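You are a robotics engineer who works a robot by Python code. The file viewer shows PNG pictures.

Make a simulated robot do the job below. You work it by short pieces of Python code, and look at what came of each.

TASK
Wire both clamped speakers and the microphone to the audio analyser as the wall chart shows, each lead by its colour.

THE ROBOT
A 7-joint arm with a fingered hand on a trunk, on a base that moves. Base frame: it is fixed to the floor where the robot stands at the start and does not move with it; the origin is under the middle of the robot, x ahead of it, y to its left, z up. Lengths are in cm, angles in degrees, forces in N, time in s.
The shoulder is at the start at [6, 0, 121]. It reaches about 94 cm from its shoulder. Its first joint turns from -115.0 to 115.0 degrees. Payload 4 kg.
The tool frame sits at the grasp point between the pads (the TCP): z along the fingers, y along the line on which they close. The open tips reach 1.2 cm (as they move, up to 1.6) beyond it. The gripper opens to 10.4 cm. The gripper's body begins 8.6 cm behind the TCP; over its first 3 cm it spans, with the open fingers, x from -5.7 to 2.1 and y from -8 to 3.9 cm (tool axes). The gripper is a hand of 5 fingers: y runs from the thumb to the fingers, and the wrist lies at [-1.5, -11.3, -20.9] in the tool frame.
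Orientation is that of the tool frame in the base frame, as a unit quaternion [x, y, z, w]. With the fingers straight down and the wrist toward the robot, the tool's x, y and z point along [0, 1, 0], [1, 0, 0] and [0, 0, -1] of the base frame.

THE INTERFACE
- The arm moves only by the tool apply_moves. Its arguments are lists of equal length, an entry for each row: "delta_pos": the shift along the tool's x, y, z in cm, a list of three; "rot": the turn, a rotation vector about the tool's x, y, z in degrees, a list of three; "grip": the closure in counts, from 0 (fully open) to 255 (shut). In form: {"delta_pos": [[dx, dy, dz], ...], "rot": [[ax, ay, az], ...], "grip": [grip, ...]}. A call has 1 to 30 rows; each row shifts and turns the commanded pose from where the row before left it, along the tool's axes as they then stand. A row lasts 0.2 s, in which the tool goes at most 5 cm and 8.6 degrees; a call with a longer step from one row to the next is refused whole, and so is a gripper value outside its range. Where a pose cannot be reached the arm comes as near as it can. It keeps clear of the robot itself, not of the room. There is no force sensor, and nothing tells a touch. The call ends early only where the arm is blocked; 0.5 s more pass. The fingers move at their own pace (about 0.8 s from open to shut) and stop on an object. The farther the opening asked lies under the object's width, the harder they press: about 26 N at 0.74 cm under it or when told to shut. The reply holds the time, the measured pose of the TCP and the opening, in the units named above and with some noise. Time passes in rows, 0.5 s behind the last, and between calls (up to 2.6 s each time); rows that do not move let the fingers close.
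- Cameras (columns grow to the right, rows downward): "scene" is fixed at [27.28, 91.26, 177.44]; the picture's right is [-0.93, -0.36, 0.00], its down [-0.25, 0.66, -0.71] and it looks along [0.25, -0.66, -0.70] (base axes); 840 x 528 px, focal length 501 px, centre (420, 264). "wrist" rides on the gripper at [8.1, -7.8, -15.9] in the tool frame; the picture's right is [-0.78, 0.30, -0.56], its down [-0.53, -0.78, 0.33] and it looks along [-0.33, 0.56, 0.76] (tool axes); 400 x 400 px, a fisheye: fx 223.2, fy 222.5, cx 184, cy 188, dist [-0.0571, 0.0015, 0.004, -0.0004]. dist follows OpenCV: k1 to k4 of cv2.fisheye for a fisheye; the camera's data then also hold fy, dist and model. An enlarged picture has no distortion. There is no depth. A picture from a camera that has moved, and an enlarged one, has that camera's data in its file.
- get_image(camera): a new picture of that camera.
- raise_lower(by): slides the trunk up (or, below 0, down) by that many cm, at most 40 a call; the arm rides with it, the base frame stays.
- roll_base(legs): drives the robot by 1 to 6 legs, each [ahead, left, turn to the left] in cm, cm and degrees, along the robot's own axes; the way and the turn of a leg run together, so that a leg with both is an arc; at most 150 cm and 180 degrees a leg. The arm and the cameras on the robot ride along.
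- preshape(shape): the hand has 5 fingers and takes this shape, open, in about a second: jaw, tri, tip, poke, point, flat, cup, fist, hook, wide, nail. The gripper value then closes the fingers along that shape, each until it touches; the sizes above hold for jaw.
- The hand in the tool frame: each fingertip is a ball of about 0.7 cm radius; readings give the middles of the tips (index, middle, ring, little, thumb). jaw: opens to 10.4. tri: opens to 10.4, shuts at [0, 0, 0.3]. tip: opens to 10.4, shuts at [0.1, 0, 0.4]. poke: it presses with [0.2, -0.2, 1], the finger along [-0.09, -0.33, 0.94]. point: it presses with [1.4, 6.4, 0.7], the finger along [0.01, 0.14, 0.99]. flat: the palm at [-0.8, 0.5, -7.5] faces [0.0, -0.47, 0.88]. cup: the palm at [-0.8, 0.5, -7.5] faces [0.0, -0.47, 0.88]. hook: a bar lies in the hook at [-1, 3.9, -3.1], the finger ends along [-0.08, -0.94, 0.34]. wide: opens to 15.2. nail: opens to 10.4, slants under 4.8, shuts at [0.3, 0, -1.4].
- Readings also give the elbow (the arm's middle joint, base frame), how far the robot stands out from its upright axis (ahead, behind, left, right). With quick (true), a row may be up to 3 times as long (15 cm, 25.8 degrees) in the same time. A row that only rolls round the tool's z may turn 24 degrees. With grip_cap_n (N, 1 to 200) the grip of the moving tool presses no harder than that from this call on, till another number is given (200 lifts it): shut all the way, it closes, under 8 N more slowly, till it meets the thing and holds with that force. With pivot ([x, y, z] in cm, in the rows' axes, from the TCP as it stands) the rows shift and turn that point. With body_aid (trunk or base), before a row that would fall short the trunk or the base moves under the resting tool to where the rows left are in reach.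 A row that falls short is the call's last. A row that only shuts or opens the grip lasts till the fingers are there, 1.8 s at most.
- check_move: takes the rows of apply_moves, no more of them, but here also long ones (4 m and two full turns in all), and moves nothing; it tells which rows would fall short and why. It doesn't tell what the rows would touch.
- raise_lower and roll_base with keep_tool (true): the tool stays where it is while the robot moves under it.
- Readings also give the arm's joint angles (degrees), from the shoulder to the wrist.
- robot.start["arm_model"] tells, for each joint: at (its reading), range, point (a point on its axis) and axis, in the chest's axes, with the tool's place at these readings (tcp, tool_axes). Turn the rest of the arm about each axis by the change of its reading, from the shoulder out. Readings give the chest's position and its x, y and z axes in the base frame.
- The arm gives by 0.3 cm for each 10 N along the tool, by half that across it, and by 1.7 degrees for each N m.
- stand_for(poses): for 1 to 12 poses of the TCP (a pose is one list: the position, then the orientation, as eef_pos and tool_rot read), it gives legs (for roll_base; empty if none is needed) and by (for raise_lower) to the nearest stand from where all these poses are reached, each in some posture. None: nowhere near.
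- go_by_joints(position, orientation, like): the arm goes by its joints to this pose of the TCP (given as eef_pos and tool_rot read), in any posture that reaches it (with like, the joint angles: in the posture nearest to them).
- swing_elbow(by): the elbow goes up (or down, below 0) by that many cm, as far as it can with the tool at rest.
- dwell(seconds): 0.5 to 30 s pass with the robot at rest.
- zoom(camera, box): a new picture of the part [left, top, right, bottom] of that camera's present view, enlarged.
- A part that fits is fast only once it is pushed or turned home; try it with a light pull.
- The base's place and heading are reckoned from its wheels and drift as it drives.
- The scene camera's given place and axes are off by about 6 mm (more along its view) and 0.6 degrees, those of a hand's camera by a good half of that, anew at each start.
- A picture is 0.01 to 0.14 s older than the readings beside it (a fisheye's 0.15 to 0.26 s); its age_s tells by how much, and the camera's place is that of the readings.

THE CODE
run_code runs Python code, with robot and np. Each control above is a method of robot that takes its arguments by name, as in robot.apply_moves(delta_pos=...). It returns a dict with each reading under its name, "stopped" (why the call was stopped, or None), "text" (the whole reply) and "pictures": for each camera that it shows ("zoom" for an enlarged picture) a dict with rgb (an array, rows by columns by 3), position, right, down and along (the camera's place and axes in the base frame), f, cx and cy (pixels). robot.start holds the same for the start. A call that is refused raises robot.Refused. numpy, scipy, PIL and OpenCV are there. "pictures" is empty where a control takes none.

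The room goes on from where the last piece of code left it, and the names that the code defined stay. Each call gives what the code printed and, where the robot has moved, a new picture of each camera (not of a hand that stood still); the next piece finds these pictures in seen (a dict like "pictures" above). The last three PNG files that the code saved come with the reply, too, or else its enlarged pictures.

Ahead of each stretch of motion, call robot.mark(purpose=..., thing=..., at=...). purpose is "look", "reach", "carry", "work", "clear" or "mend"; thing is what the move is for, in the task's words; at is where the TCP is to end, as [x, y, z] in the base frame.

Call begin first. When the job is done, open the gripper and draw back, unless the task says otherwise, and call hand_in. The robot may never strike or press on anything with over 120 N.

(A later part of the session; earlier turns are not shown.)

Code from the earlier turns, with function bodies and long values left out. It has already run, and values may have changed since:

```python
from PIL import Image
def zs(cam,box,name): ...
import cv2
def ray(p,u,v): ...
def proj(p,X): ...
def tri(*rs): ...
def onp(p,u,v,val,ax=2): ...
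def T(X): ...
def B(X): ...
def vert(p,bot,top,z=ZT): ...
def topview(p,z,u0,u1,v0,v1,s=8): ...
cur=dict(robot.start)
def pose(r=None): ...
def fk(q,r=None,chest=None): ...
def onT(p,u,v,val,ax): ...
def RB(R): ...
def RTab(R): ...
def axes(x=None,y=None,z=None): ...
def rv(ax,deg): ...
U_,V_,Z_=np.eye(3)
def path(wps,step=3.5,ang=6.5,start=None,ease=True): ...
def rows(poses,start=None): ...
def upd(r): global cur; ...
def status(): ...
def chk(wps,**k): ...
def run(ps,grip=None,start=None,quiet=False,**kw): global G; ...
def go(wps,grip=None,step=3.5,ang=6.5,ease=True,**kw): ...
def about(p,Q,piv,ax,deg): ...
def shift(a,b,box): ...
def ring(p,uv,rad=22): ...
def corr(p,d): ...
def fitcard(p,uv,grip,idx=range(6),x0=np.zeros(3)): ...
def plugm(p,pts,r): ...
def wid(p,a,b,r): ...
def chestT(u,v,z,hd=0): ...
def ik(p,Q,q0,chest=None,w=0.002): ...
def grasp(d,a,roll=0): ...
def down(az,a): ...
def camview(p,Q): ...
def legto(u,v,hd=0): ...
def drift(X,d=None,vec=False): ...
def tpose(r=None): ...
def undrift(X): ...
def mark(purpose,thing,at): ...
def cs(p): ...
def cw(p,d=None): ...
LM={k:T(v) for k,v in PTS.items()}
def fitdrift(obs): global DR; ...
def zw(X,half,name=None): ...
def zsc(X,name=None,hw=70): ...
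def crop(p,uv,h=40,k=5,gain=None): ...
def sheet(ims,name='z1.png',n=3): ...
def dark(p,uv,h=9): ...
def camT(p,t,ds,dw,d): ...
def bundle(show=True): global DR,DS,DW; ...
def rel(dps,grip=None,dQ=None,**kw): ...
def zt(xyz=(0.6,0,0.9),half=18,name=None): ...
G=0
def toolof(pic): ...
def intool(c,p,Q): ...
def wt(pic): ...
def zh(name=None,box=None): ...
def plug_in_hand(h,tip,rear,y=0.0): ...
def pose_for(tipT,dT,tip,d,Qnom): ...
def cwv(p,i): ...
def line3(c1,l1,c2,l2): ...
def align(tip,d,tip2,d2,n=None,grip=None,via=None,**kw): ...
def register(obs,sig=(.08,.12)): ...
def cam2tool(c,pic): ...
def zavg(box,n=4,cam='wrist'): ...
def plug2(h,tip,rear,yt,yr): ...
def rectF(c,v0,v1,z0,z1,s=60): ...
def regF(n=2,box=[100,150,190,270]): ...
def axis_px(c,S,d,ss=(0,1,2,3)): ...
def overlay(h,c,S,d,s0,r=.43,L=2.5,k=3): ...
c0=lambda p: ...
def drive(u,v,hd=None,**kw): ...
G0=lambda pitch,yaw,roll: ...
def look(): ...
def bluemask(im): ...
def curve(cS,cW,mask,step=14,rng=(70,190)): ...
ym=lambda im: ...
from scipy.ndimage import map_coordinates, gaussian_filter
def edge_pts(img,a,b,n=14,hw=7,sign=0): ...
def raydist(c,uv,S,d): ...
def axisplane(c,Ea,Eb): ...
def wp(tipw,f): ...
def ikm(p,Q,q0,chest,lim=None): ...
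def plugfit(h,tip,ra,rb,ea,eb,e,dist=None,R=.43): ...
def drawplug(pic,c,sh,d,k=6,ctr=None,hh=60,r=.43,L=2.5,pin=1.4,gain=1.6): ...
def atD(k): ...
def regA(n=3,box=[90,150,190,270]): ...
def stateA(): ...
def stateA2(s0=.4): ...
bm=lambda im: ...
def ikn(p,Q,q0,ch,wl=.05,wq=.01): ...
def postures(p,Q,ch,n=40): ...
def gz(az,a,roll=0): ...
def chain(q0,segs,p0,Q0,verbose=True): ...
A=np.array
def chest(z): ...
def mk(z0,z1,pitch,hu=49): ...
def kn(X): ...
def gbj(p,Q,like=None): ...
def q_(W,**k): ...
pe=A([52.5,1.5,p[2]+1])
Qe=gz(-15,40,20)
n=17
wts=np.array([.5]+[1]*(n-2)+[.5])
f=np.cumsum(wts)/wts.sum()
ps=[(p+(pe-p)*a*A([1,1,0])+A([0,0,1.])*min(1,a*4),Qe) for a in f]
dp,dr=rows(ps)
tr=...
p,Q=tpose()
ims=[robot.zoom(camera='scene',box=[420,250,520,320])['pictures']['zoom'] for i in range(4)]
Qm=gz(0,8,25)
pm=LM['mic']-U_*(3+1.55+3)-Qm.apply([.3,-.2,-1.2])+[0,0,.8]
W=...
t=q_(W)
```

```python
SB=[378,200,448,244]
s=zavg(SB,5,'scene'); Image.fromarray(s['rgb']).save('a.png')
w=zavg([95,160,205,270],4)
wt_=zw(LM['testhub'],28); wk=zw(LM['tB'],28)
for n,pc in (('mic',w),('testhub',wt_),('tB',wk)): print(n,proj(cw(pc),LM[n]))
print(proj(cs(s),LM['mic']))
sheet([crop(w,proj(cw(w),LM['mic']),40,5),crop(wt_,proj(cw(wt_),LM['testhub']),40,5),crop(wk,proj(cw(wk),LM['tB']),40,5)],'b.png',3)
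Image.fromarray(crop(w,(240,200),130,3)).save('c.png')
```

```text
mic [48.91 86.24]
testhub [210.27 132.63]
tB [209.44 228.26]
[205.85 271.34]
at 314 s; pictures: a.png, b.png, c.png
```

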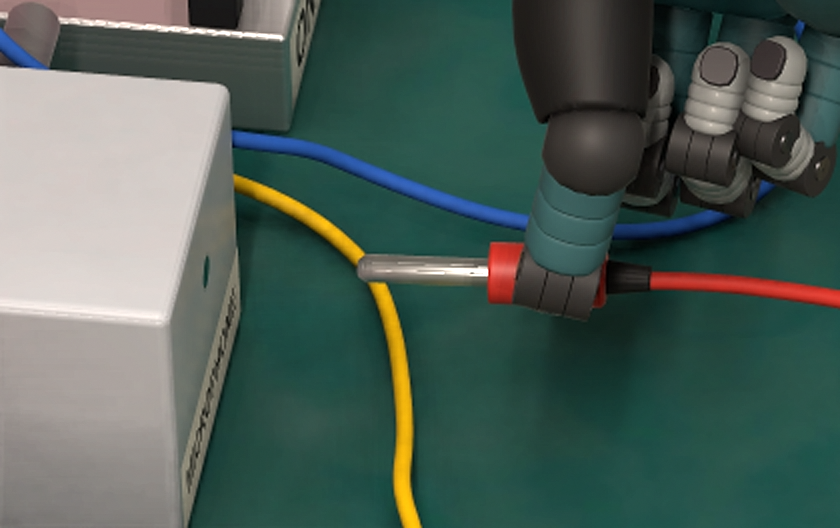

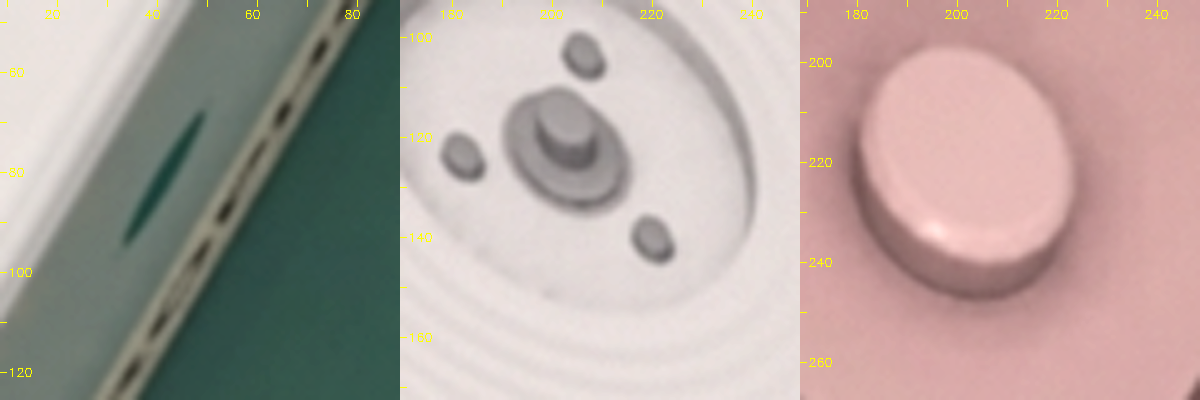

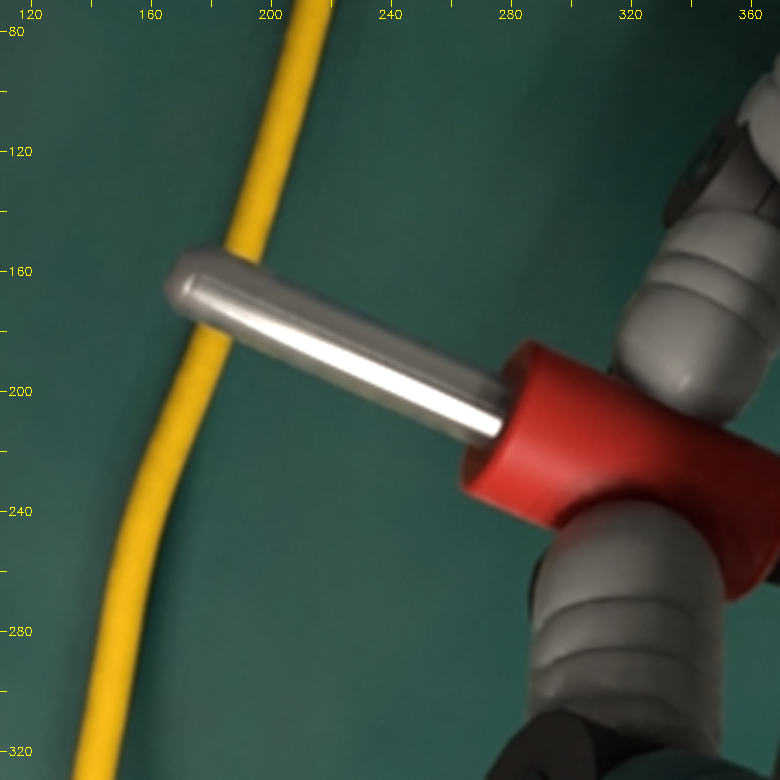

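```python
c=register([(w,'mic',(41.5,81.3),.4),(wk,'tB',(202,218.3),1.),(wt_,'testhub',(202.8,122),3)],sig=(.2,.2))
def pinline(pic,a,b,hw=None,off=None,ch=None):
    """axis of the pin between pixels a (near the tip) and b (near the shoulder) from its two edges"""
    a=A(a,float);b=A(b,float); t=(b-a)/np.linalg.norm(b-a); n=A([-t[1],t[0]]); g=pic['rgb'].astype(float); g=g[...,0] if ch is None else ch(g)
    E1=edge_pts(g,a+off*n,b+off*n,hw=hw); E2=edge_pts(g,a-off*n,b-off*n,hw=hw); M=(E1+E2)/2; k=np.polyfit(M[:,0],M[:,1],1); print('w',np.linalg.norm(E1-E2,axis=1).round(1)[[0,6,13]],'slope',k[0].round(3),'res',np.std(M[:,1]-np.polyval(k,M[:,0])).round(2)); return lambda x:(x,float(np.polyval(k,x)))
fs=pinline(s,(392,268),(482,272),hw=5,off=13.5); fw=pinline(w,(200,175),(262,203),hw=4,off=12.5)
print(fs(357),fs(491),fw(166),fw(275))
tip,d,e=line3(c(w),[fw(166),fw(275)],cs(s),[fs(357),fs(491)]); print(tip-LM['mic'],d,e)
Image.fromarray(crop(s,(430,270),90,4)).save('a.png')
```

```text
reg [ 0.13  0.1   0.09 -0.06  0.05 -0.01] res [ 0.   0.  -0.  -0.1  0.2  0.3]
w [24.9 29.5 24.9] slope 0.038 res 0.83
w [23.2 23.  22.6] slope 0.447 res 0.08
(357, 266.9925384302277) (491, 272.0343441858698) (166, 160.27733710073153) (275, 208.98476043936097)
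[-3.51  0.31  0.79] [ 1.    0.05 -0.02] [0.0, 0.0]
at 314 s; pictures: a.png
```

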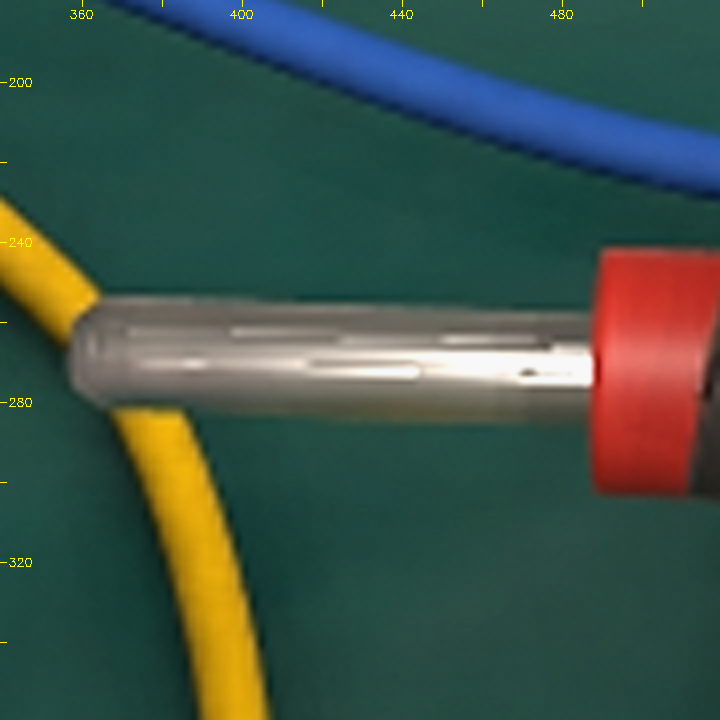

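```python
MC=LM['mic']+[0,0,-.02]
mark('carry','red lead plug to the microphone',tpose()[0]+[3,-.3,-.8])
r=align(tip,d,MC-.5*U_,U_,grip=255)
def lookM(name=True):
    s=zavg(SB,5,'scene'); w=zavg([110,165,210,265],4); return s,w
s,w=lookM(); print(proj(cw(w),LM['mic']))
Image.fromarray(crop(s,(290,272),110,3.5)).save('a.png'); Image.fromarray(crop(w,(170,170),130,3)).save('b.png')
```

```text
t 316.2 stop None TCP(bench) [ 62.54 -17.23  88.89] x [ 0.98 -0.11  0.14] z [ 0.17  0.41 -0.9 ] open 0.69 
 q [-2.4, 71.1, -45.7, 80.3, -123.6, -39.2, -141.4] elbow [ 44.43   8.07 133.1 ] chest [  5.49   8.17 121.83] base [3.35, 9.25, 10.7]
 err [ 0.08 -0.05 -0.07] 0.34
[ 97.29 146.57]
at 316 s; pictures: scene, wrist, a.png, b.png
```

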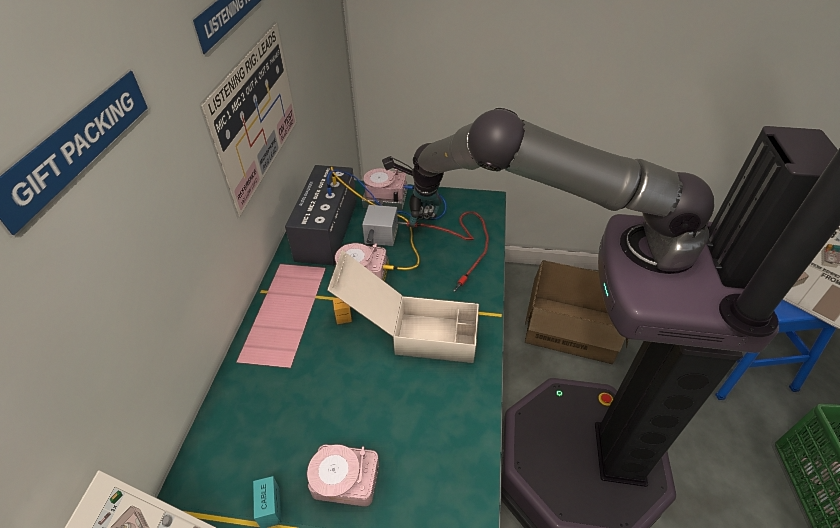

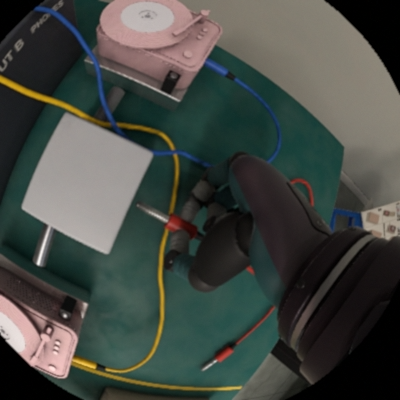

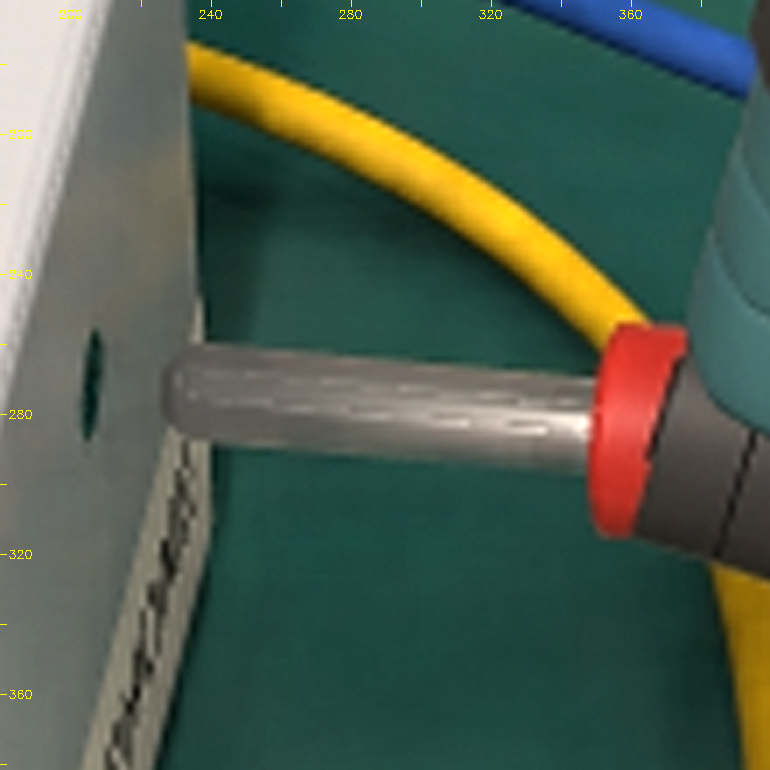

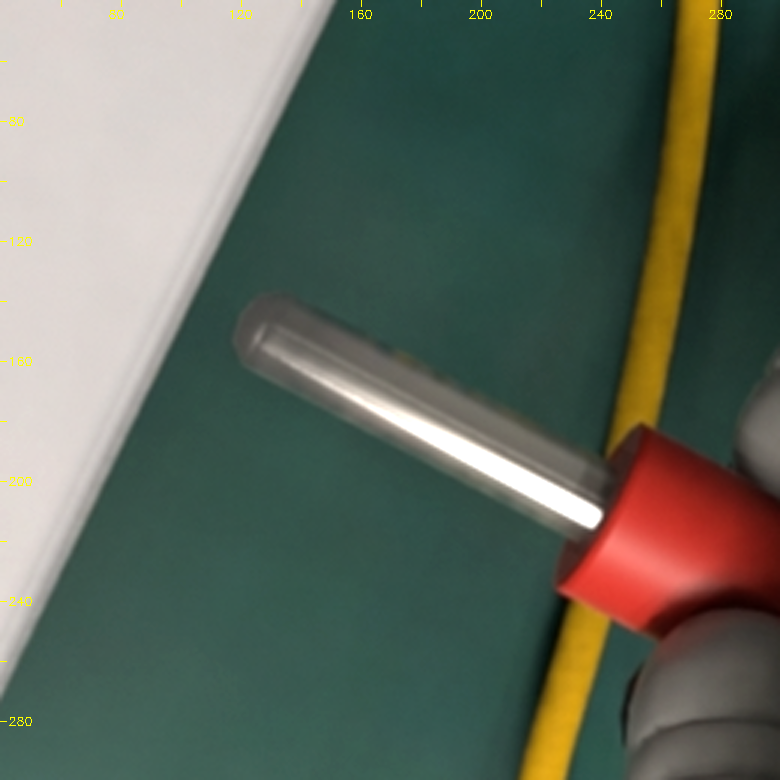

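```python
def rectZ(c,u0,u1,v0,v1,z,s=40):
    Vv,Uu=np.meshgrid(np.arange(v1,v0,-1/s),np.arange(u1,u0,-1/s)); q=proj(c,np.stack([Uu,Vv,np.full_like(Vv,z)],-1)).astype(np.float32)
    return cv2.remap(c['rgb'],q[...,0],q[...,1],cv2.INTER_CUBIC)
wk=zw(LM['tB'],28); wt_=zw(LM['testhub'],28); wm=zavg([20,105,170,255],4)
sheet([crop(wt_,proj(cw(wt_),LM['testhub']),40,5),crop(wk,proj(cw(wk),LM['tB']),40,5)],'b.png',2)
T1=rectZ(cw(wm),66,76,-23,-12,91.9); Image.fromarray(T1).save('a.png')
g=T1[...,0].astype(float); row=g[250:300].mean(0); gr=np.gradient(row); print('v edges',-12-gr.argmax()/40,-12-gr.argmin()/40)
print(proj(cw(wk),LM['tB']),proj(cw(wt_),LM['testhub']))
```

```text
v edges -13.3 -21.725
[198.5  228.96] [212.33 155.56]
at 316 s; pictures: b.png, a.png
```

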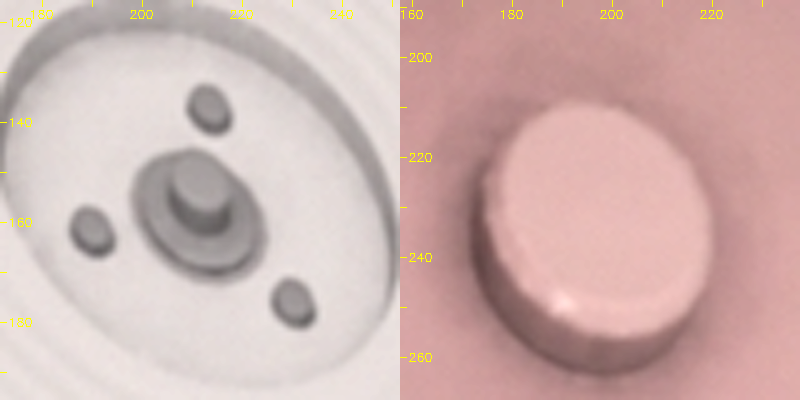

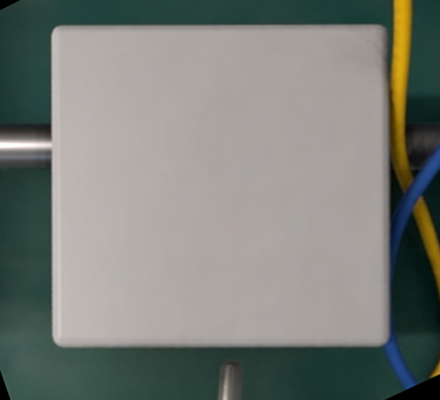

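```python
c=register([(wk,'tB',(197.5,232),1.),(wt_,'testhub',(211.3,158.7),2)],sig=(.15,.15))
T1=rectZ(c(wm),66,76,-23,-12,91.9); g=T1[...,0].astype(float); gr=np.gradient(g[250:300].mean(0)); print('v edges',-12-gr.argmax()/40,-12-gr.argmin()/40)
fs=pinline(s,(245,274.5),(340,282),hw=4,off=13.5); fw=pinline(w,(140,158),(228,203),hw=4,off=12.7)
print(fs(226),fs(349),fw(119),fw(240))
tip,d,e=line3(c(w),[fw(119),fw(240)],cs(s),[fs(226),fs(349)]); print(tip-MC,d,e)
print(onp(c(w),*fw(119),MC[2])-MC)
```

```text
reg [ 0.02 -0.03 -0.02  0.02 -0.    0.02] res [-0.1  0.   0.2 -0.1]
v edges -13.325 -21.775
w [29.1 28.3 24.5] slope 0.074 res 0.37
w [26.1 23.6 25.2] slope 0.514 res 0.56
(226, 273.26977623715703) (349, 282.38355511737853) (119, 146.43122598012997) (240, 208.67300084917758)
[-0.42 -0.23 -0.18] [ 1.   -0.05 -0.06] [0.0, 0.0]
[-0.41 -0.23  0.  ]
at 316 s; pictures: none, as the robot has not moved
```

```python
mark('work','red lead plug into the microphone',tpose()[0]+[3.4,.2,.2])
r=align(tip,d,MC-.15*U_,U_,n=3,grip=255)
def lookM2():
    s=zavg(SB,4,'scene'); w=zavg([110,165,210,265],4); wm=zavg([20,105,170,255],3)
    T1=rectZ(cw(wm),66,76,-23,-12,91.9,80); g=T1[...,0].astype(float); gr=np.gradient(gaussian_filter(g[500:600].mean(0),1.5)); vc=-12-(gr.argmax()+gr.argmin())/160
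    gr=np.gradient(gaussian_filter(g[:,250:350].mean(1),1.5)); ue=76-(600+gr[600:].argmin())/80
    off=A([67.35-ue,-17.55-vc,0]); print('top',round(vc,2),round(ue,2),'off',off)
    c=lambda p:{**cw(p),'position':cw(p)['position']+off}
    im=crop(s,(290,272),110,3.5); o=A([180,162]); a=(proj(cs(s),A([MC,MC-5*U_]))+[.15,.3]-o+.5)*3.5; cv2.polylines(im,[a.astype(np.int32)],False,(0,255,255),1); Image.fromarray(im).save('a.png')
    im=crop(w,(210,190),130,3); o=A([80,60]); a=(proj(c(w),A([MC,MC-6*U_]))-o+.5)*3; cv2.polylines(im,[a.astype(np.int32)],False,(0,255,255),1); Image.fromarray(im).save('b.png')
    print(cur['fingertips'][0],cur['fingertips'][4],cur['opening'])
    return s,w,c
s,w,c=lookM2()
```

```text
t 317.0 stop None TCP(bench) [ 62.75 -17.26  88.75] x [ 0.98 -0.06  0.2 ] z [ 0.21  0.42 -0.88] open 0.69 
 q [-0.2, 69.0, -41.7, 82.6, -120.2, -33.9, -149.4] elbow [ 44.05   6.8  134.33] chest [  5.47   8.15 121.83] base [3.35, 9.25, 10.7]
 err [-0.11 -0.03 -0.05] 0.06
top -17.54 67.41 off [-0.06 -0.01  0.  ]
[0.39, 0.89, -1.46] [0.46, -1.43, -1.51] 0.69
at 317 s; pictures: scene, wrist, a.png, b.png
```

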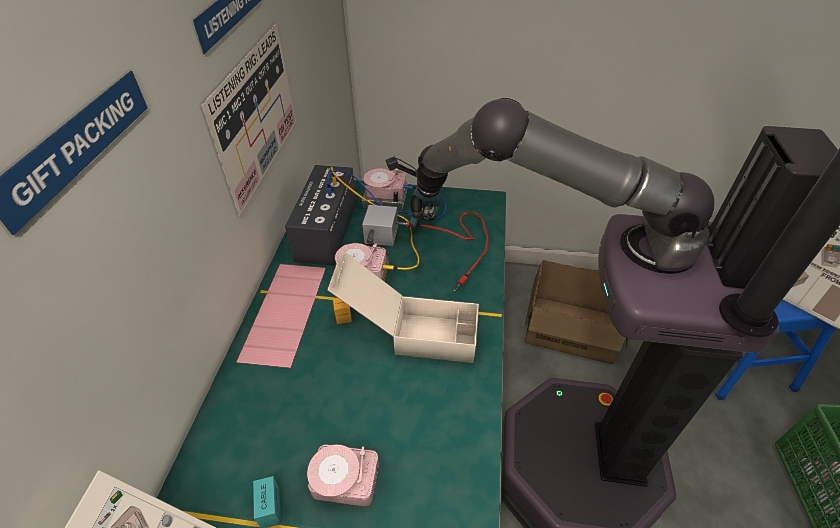

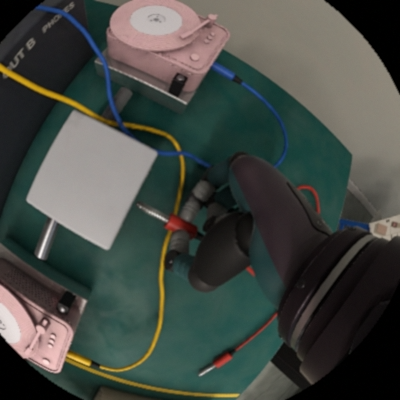

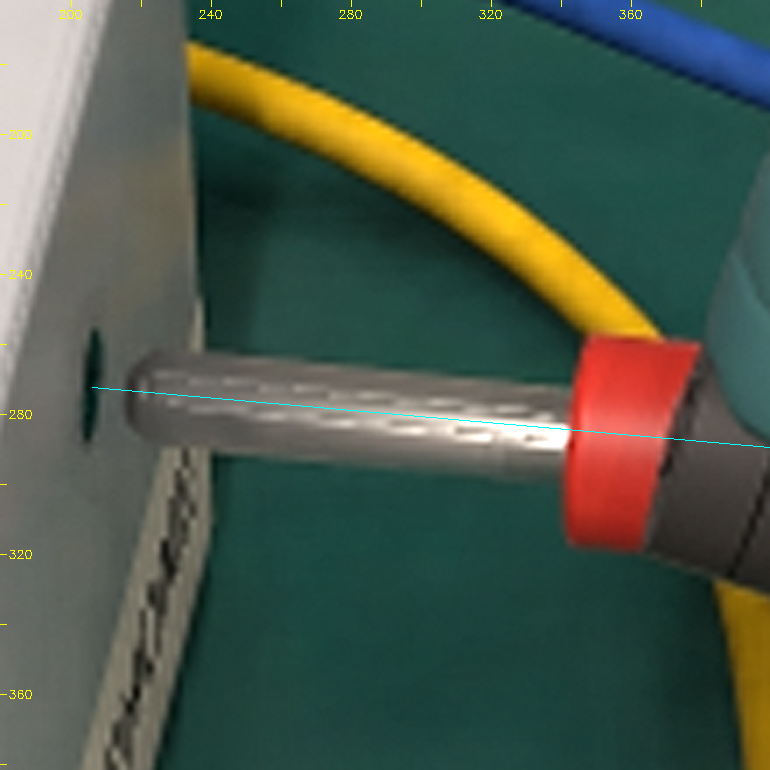

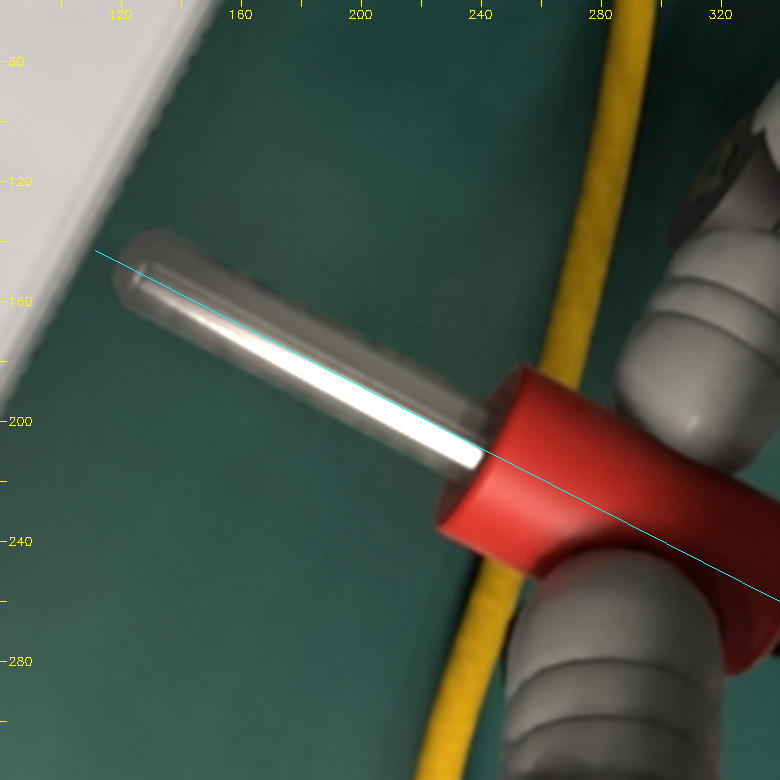

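```python
p0=tpose()[0]
r=rel([[.15,.01,.06],[.3,0,0],[.4,0,0],[.45,0,0],[.4,0,0]],255,quiet=True); print(tpose()[0]-p0)
s,w,c=lookM2()
```

```text
[ 1.51 -0.05 -0.06]
top -17.77 67.54 off [-0.19  0.22  0.  ]
[0.39, 0.89, -1.46] [0.37, -1.45, -1.46] 0.7
at 319 s; pictures: scene, wrist, a.png, b.png
```

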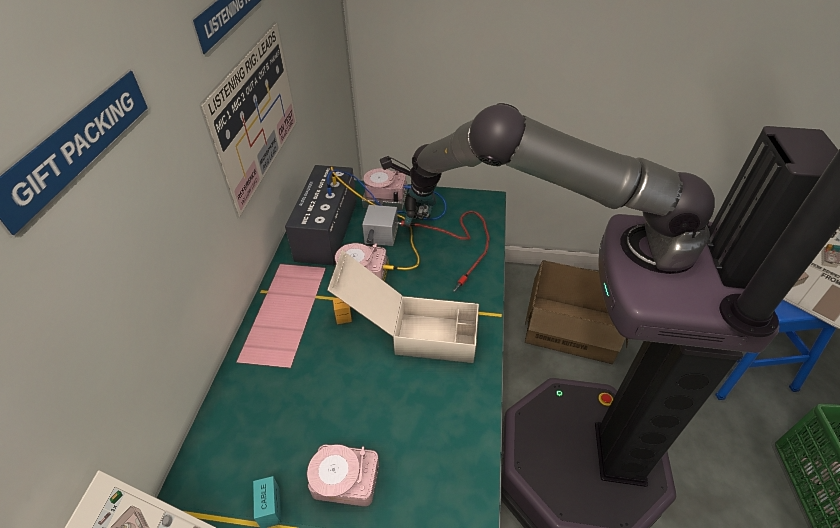

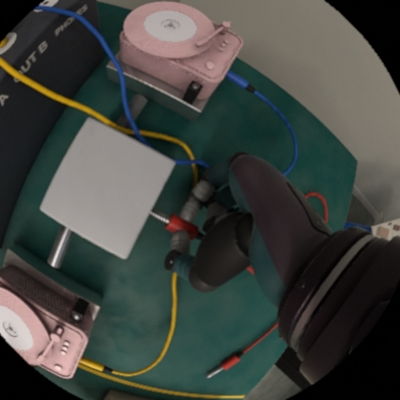

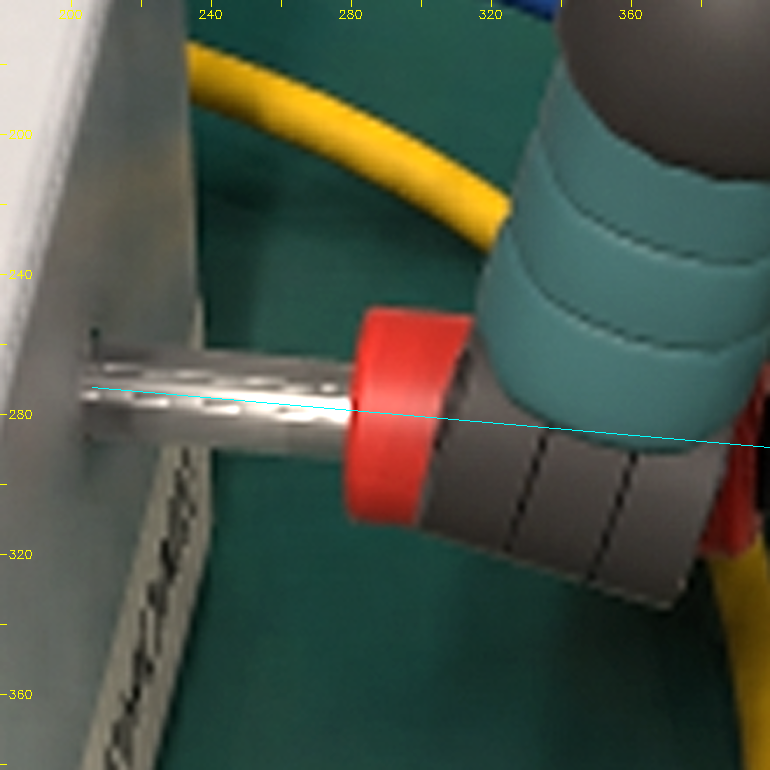

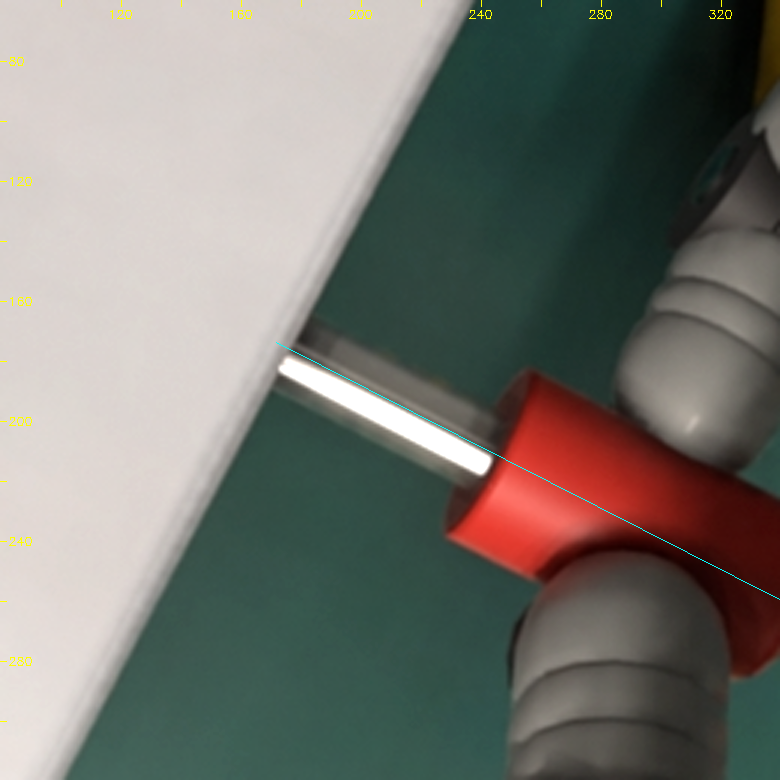

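```python
p0=tpose()[0]
r=rel([[.3,0,.02],[.35,0,.02],[.35,0,0]],255,quiet=True,grip_cap_n=15); print(tpose()[0]-p0)
s,w,c=lookM2()
```

```text
[0.99 0.02 0.07]
top -17.58 67.49 off [-0.14  0.02  0.  ]
[0.28, 0.84, -1.29] [0.02, -1.36, -1.55] 0.69
at 320 s; pictures: scene, wrist, a.png, b.png
```

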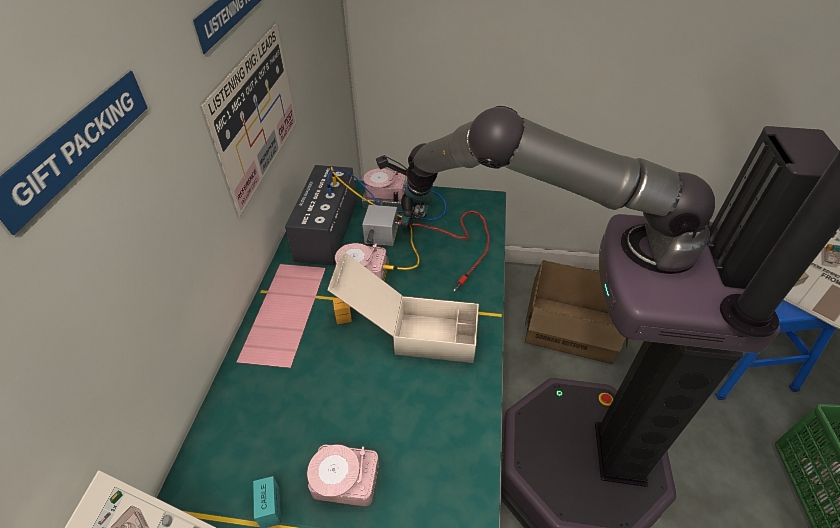

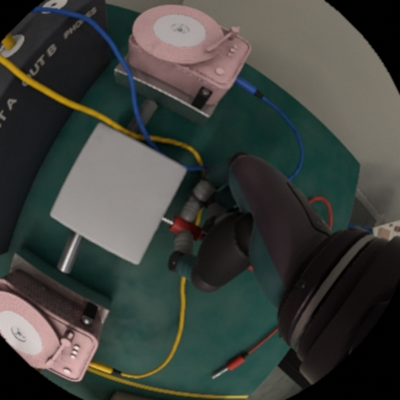

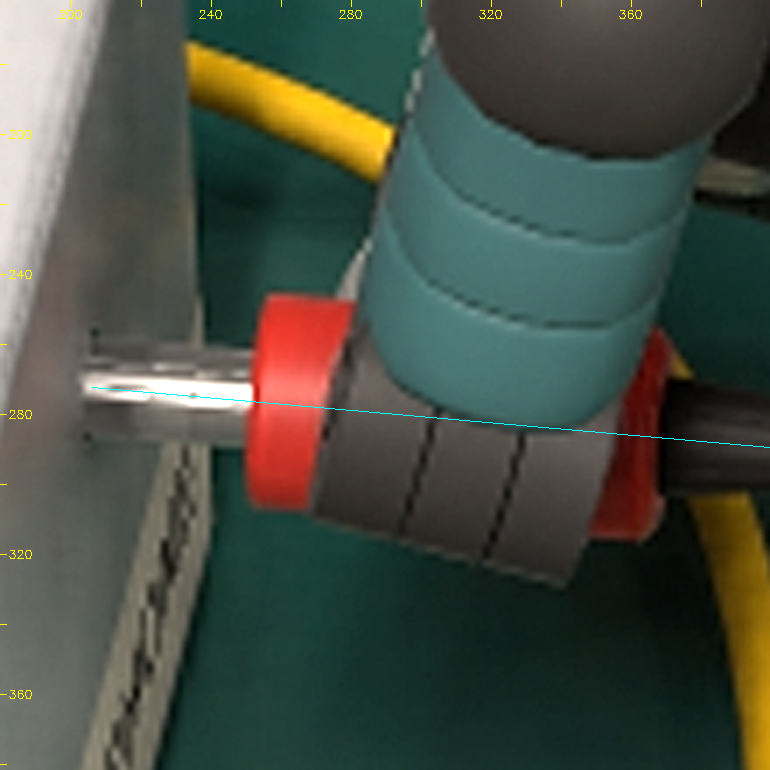

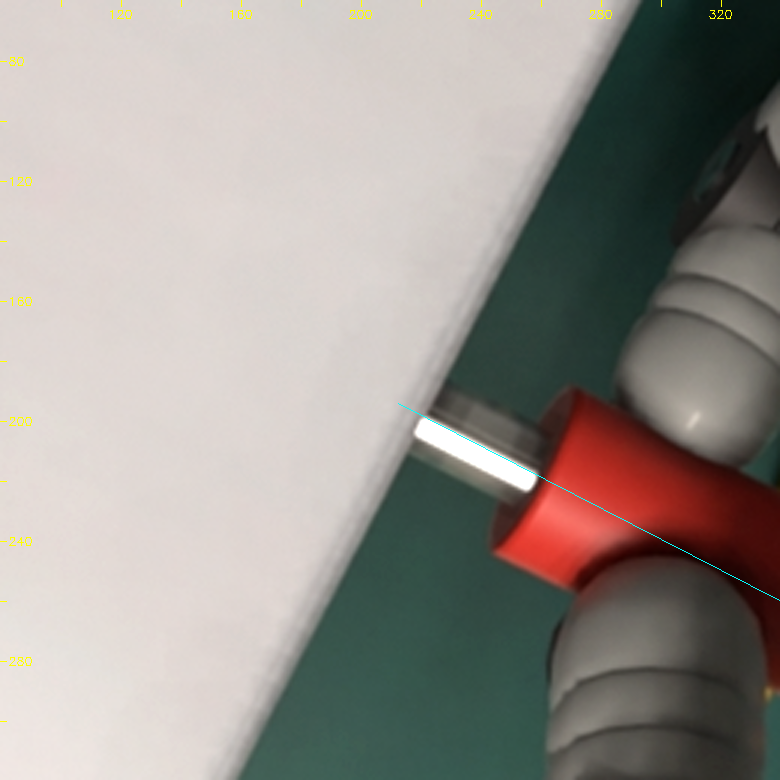

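```python
p,Q=tpose(); zz=Q.apply([0,0,1]); zp=zz*A([0,1,1]); zp/=np.linalg.norm(zp)
mark('work','red lead plug into the microphone',p+[-2,0,0]+.3*zp)
r=rel([[-.25,0,0]],255,quiet=True)
r=rel([[0,0,0]],203,quiet=True)
r=rel([[-.5,0,0]+.1*zp,[-.8,0,0]+.1*zp,[-.45,0,0]+.05*zp],203,quiet=True)
s,w,c=lookM2()
h=zavg([140,180,230,270],3); Image.fromarray(cv2.resize(h['rgb'],None,fx=2,fy=2)).save('b.png'); Image.fromarray(s['rgb']).save('a.png')
pr,Qr=cam2tool(c(w),w); ft=A(cur['fingertips']); bc=pr+Qr.apply((ft[0]+ft[4])/2); print(bc-MC,(MC-bc)@zp)
```

```text
top -17.51 67.34 off [ 0.01 -0.04  0.  ]
[0.22, 1.83, -1.28] [0.14, -1.82, -1.49] 2.1
[-3.86 -0.23 -0.1 ] 0.01169855561682566
at 323 s; pictures: scene, wrist, b.png, a.png
```

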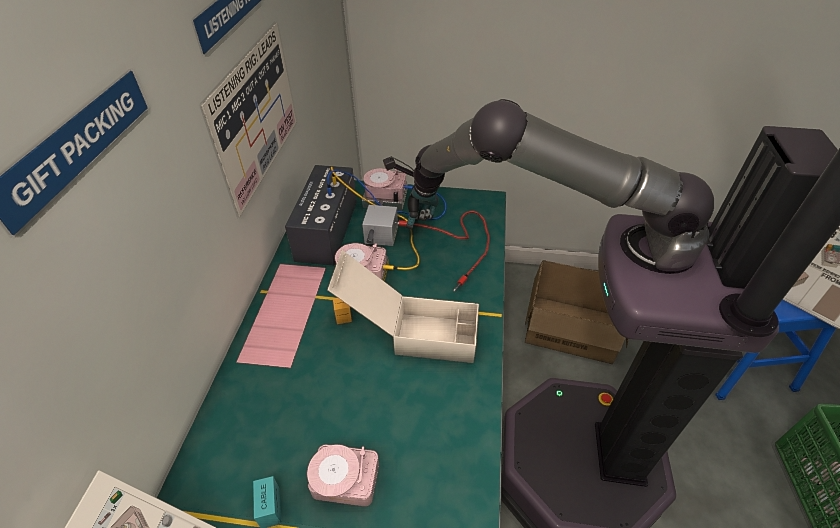

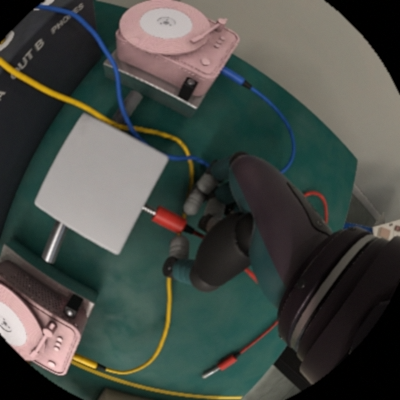

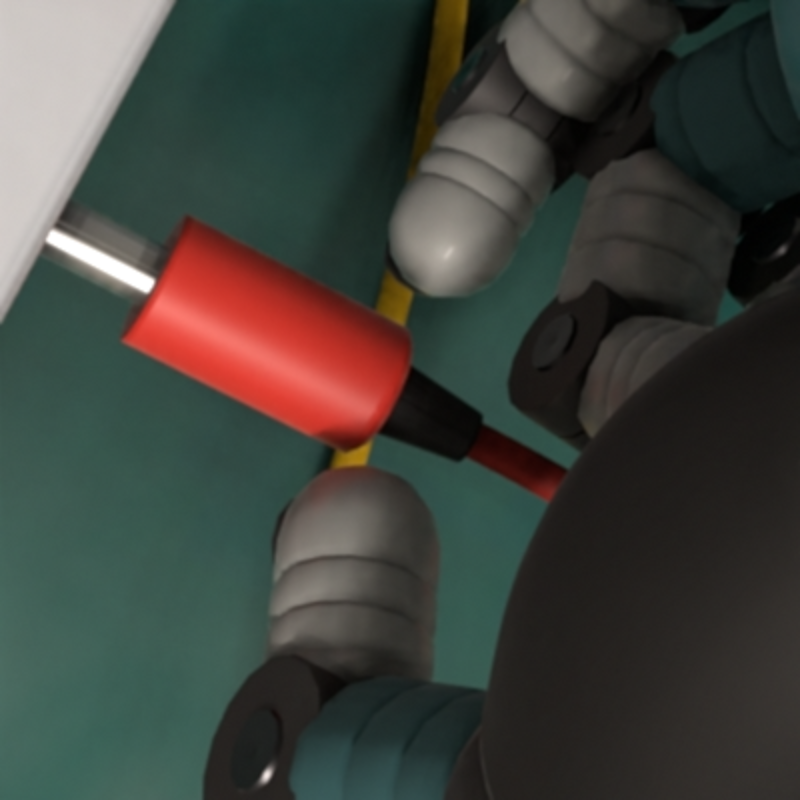

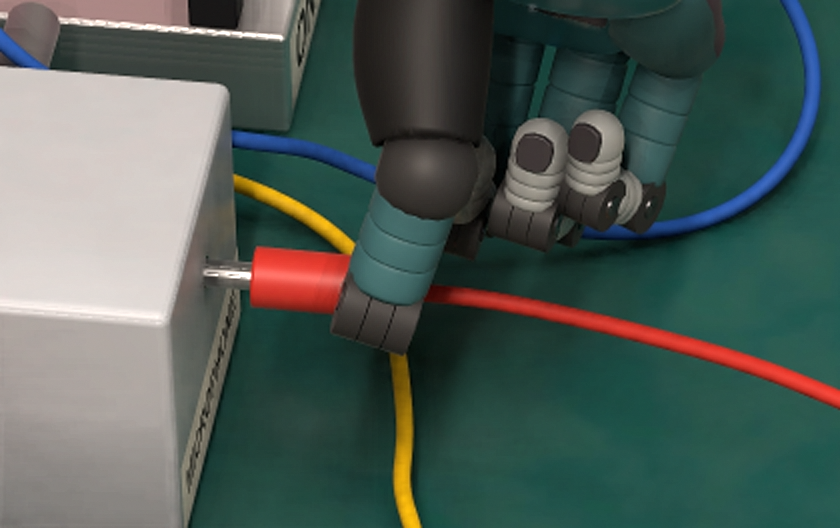

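```python
r=rel([[-.36,.05,.02]],203,quiet=True)
r=rel([[0,0,0]],255,quiet=True,grip_cap_n=14)
def lookM3():
    s,w,c=lookM2(); h=zavg([140,185,220,265],3); im=cv2.resize(h['rgb'],None,fx=2,fy=2); a=(proj(c(h),A([MC,MC-6*U_]))+.5)*2; cv2.polylines(im,[a.astype(np.int32)],False,(0,255,255),1); Image.fromarray(im).save('b.png')
    m=(s['rgb'][262:285,:,0].astype(int)-s['rgb'][262:285,:,1]).mean(0); x=np.nonzero(m>70)[0][0]; print('gap',round((x-203.5)/41.5,2)); return s,h
s,h=lookM3()
```

```text
top -17.64 67.54 off [-0.19  0.09  0.  ]
[0.53, 0.64, -1.27] [0.3, -1.18, -1.51] 0.11
gap 1.12
at 325 s; pictures: scene, wrist, a.png, b.png
```

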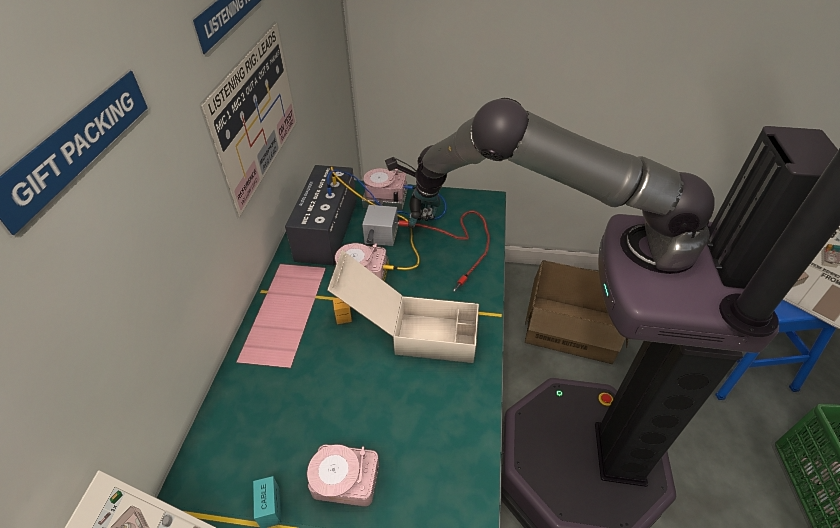

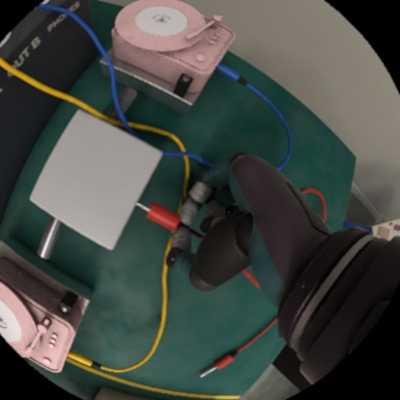

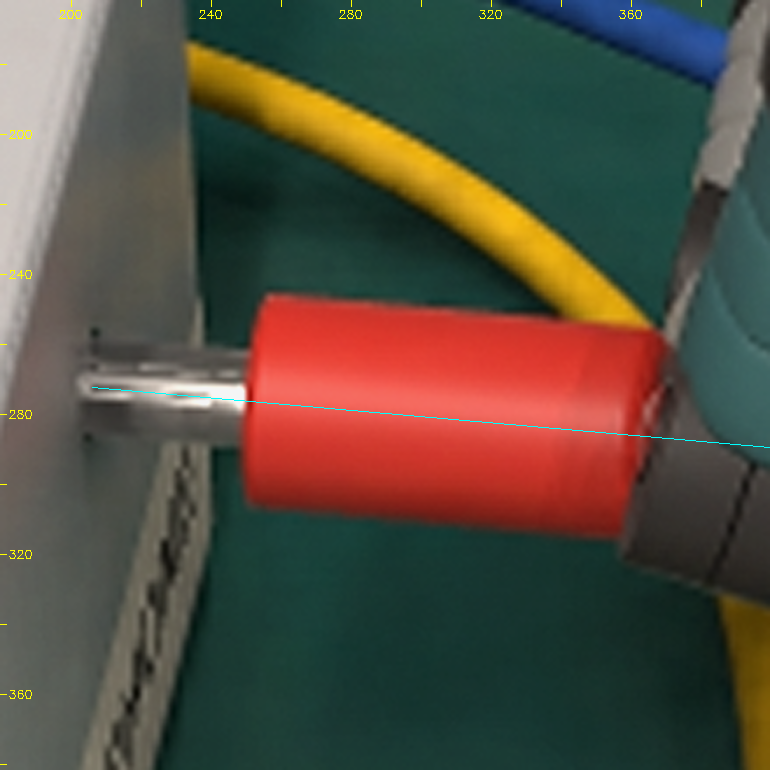

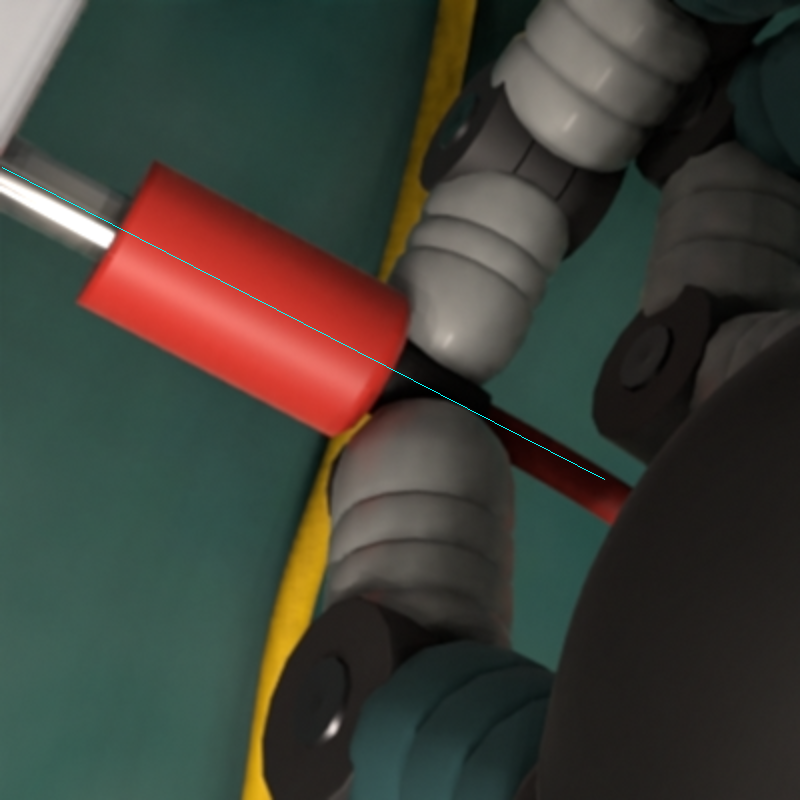

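```python
p0=tpose()[0]
r=rel([[.25,0,0],[.3,.01,.01],[.3,.02,.01],[.25,.02,.01]],255,quiet=True,grip_cap_n=16); print(tpose()[0]-p0)
s,h=lookM3()
```

```text
[ 0.73 -0.13 -0.03]
top -17.59 67.6 off [-0.25  0.04  0.  ]
[0.48, 0.59, -1.33] [0.19, -1.0, -1.56] 0.03
gap 0.4
at 327 s; pictures: scene, wrist, a.png, b.png
```

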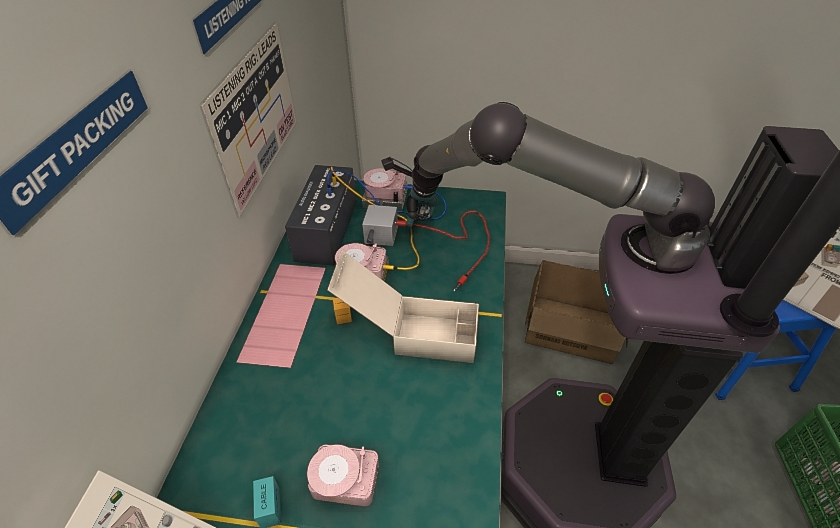

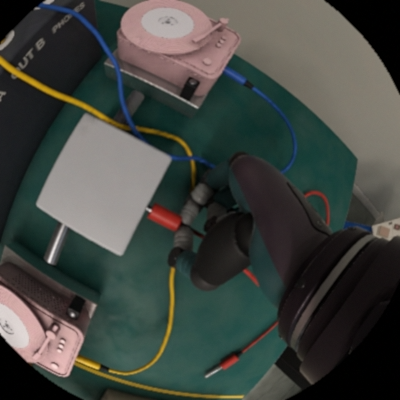

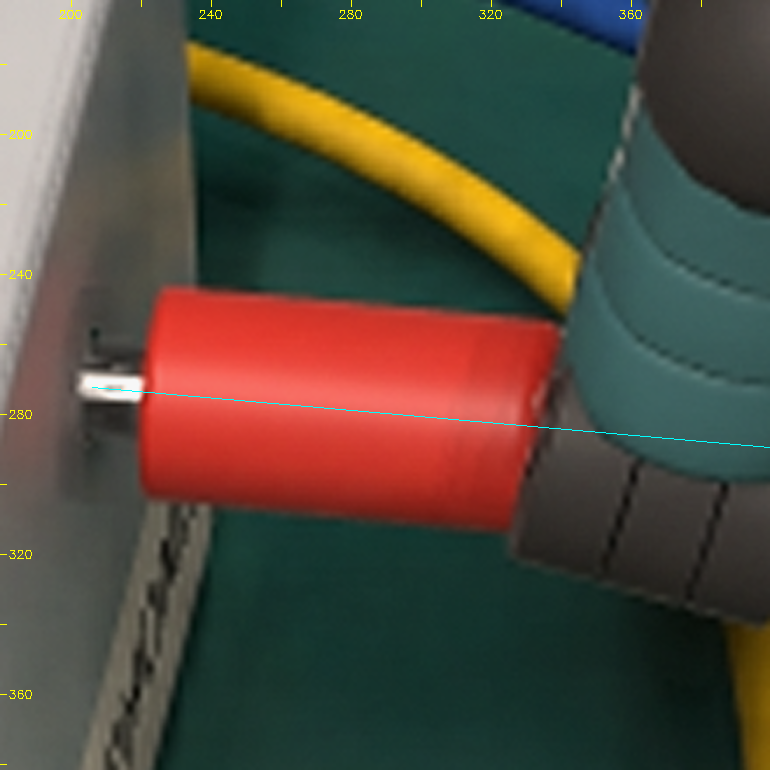

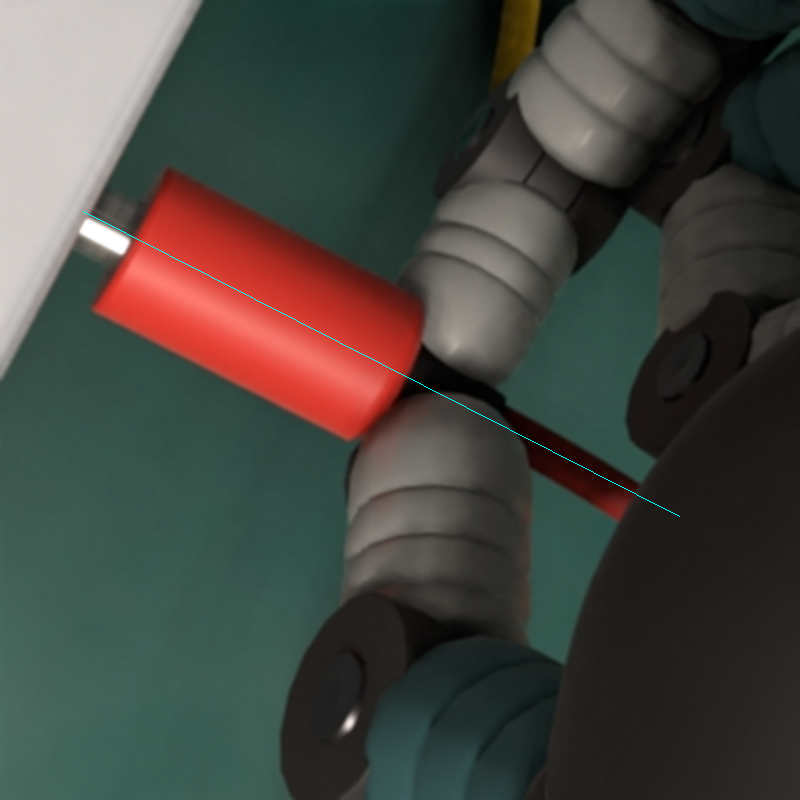

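```python
p0=tpose()[0]
r=rel([[.25,.02,.02],[.3,.02,.01]],255,quiet=True); print(tpose()[0]-p0)
s,h=lookM3()
```

```text
[ 0.51 -0.03 -0.03]
top -17.66 67.74 off [-0.39  0.11  0.  ]
[0.48, 0.59, -1.33] [0.19, -1.0, -1.56] 0.03
gap -0.04
at 327 s; pictures: scene, wrist, a.png, b.png
```

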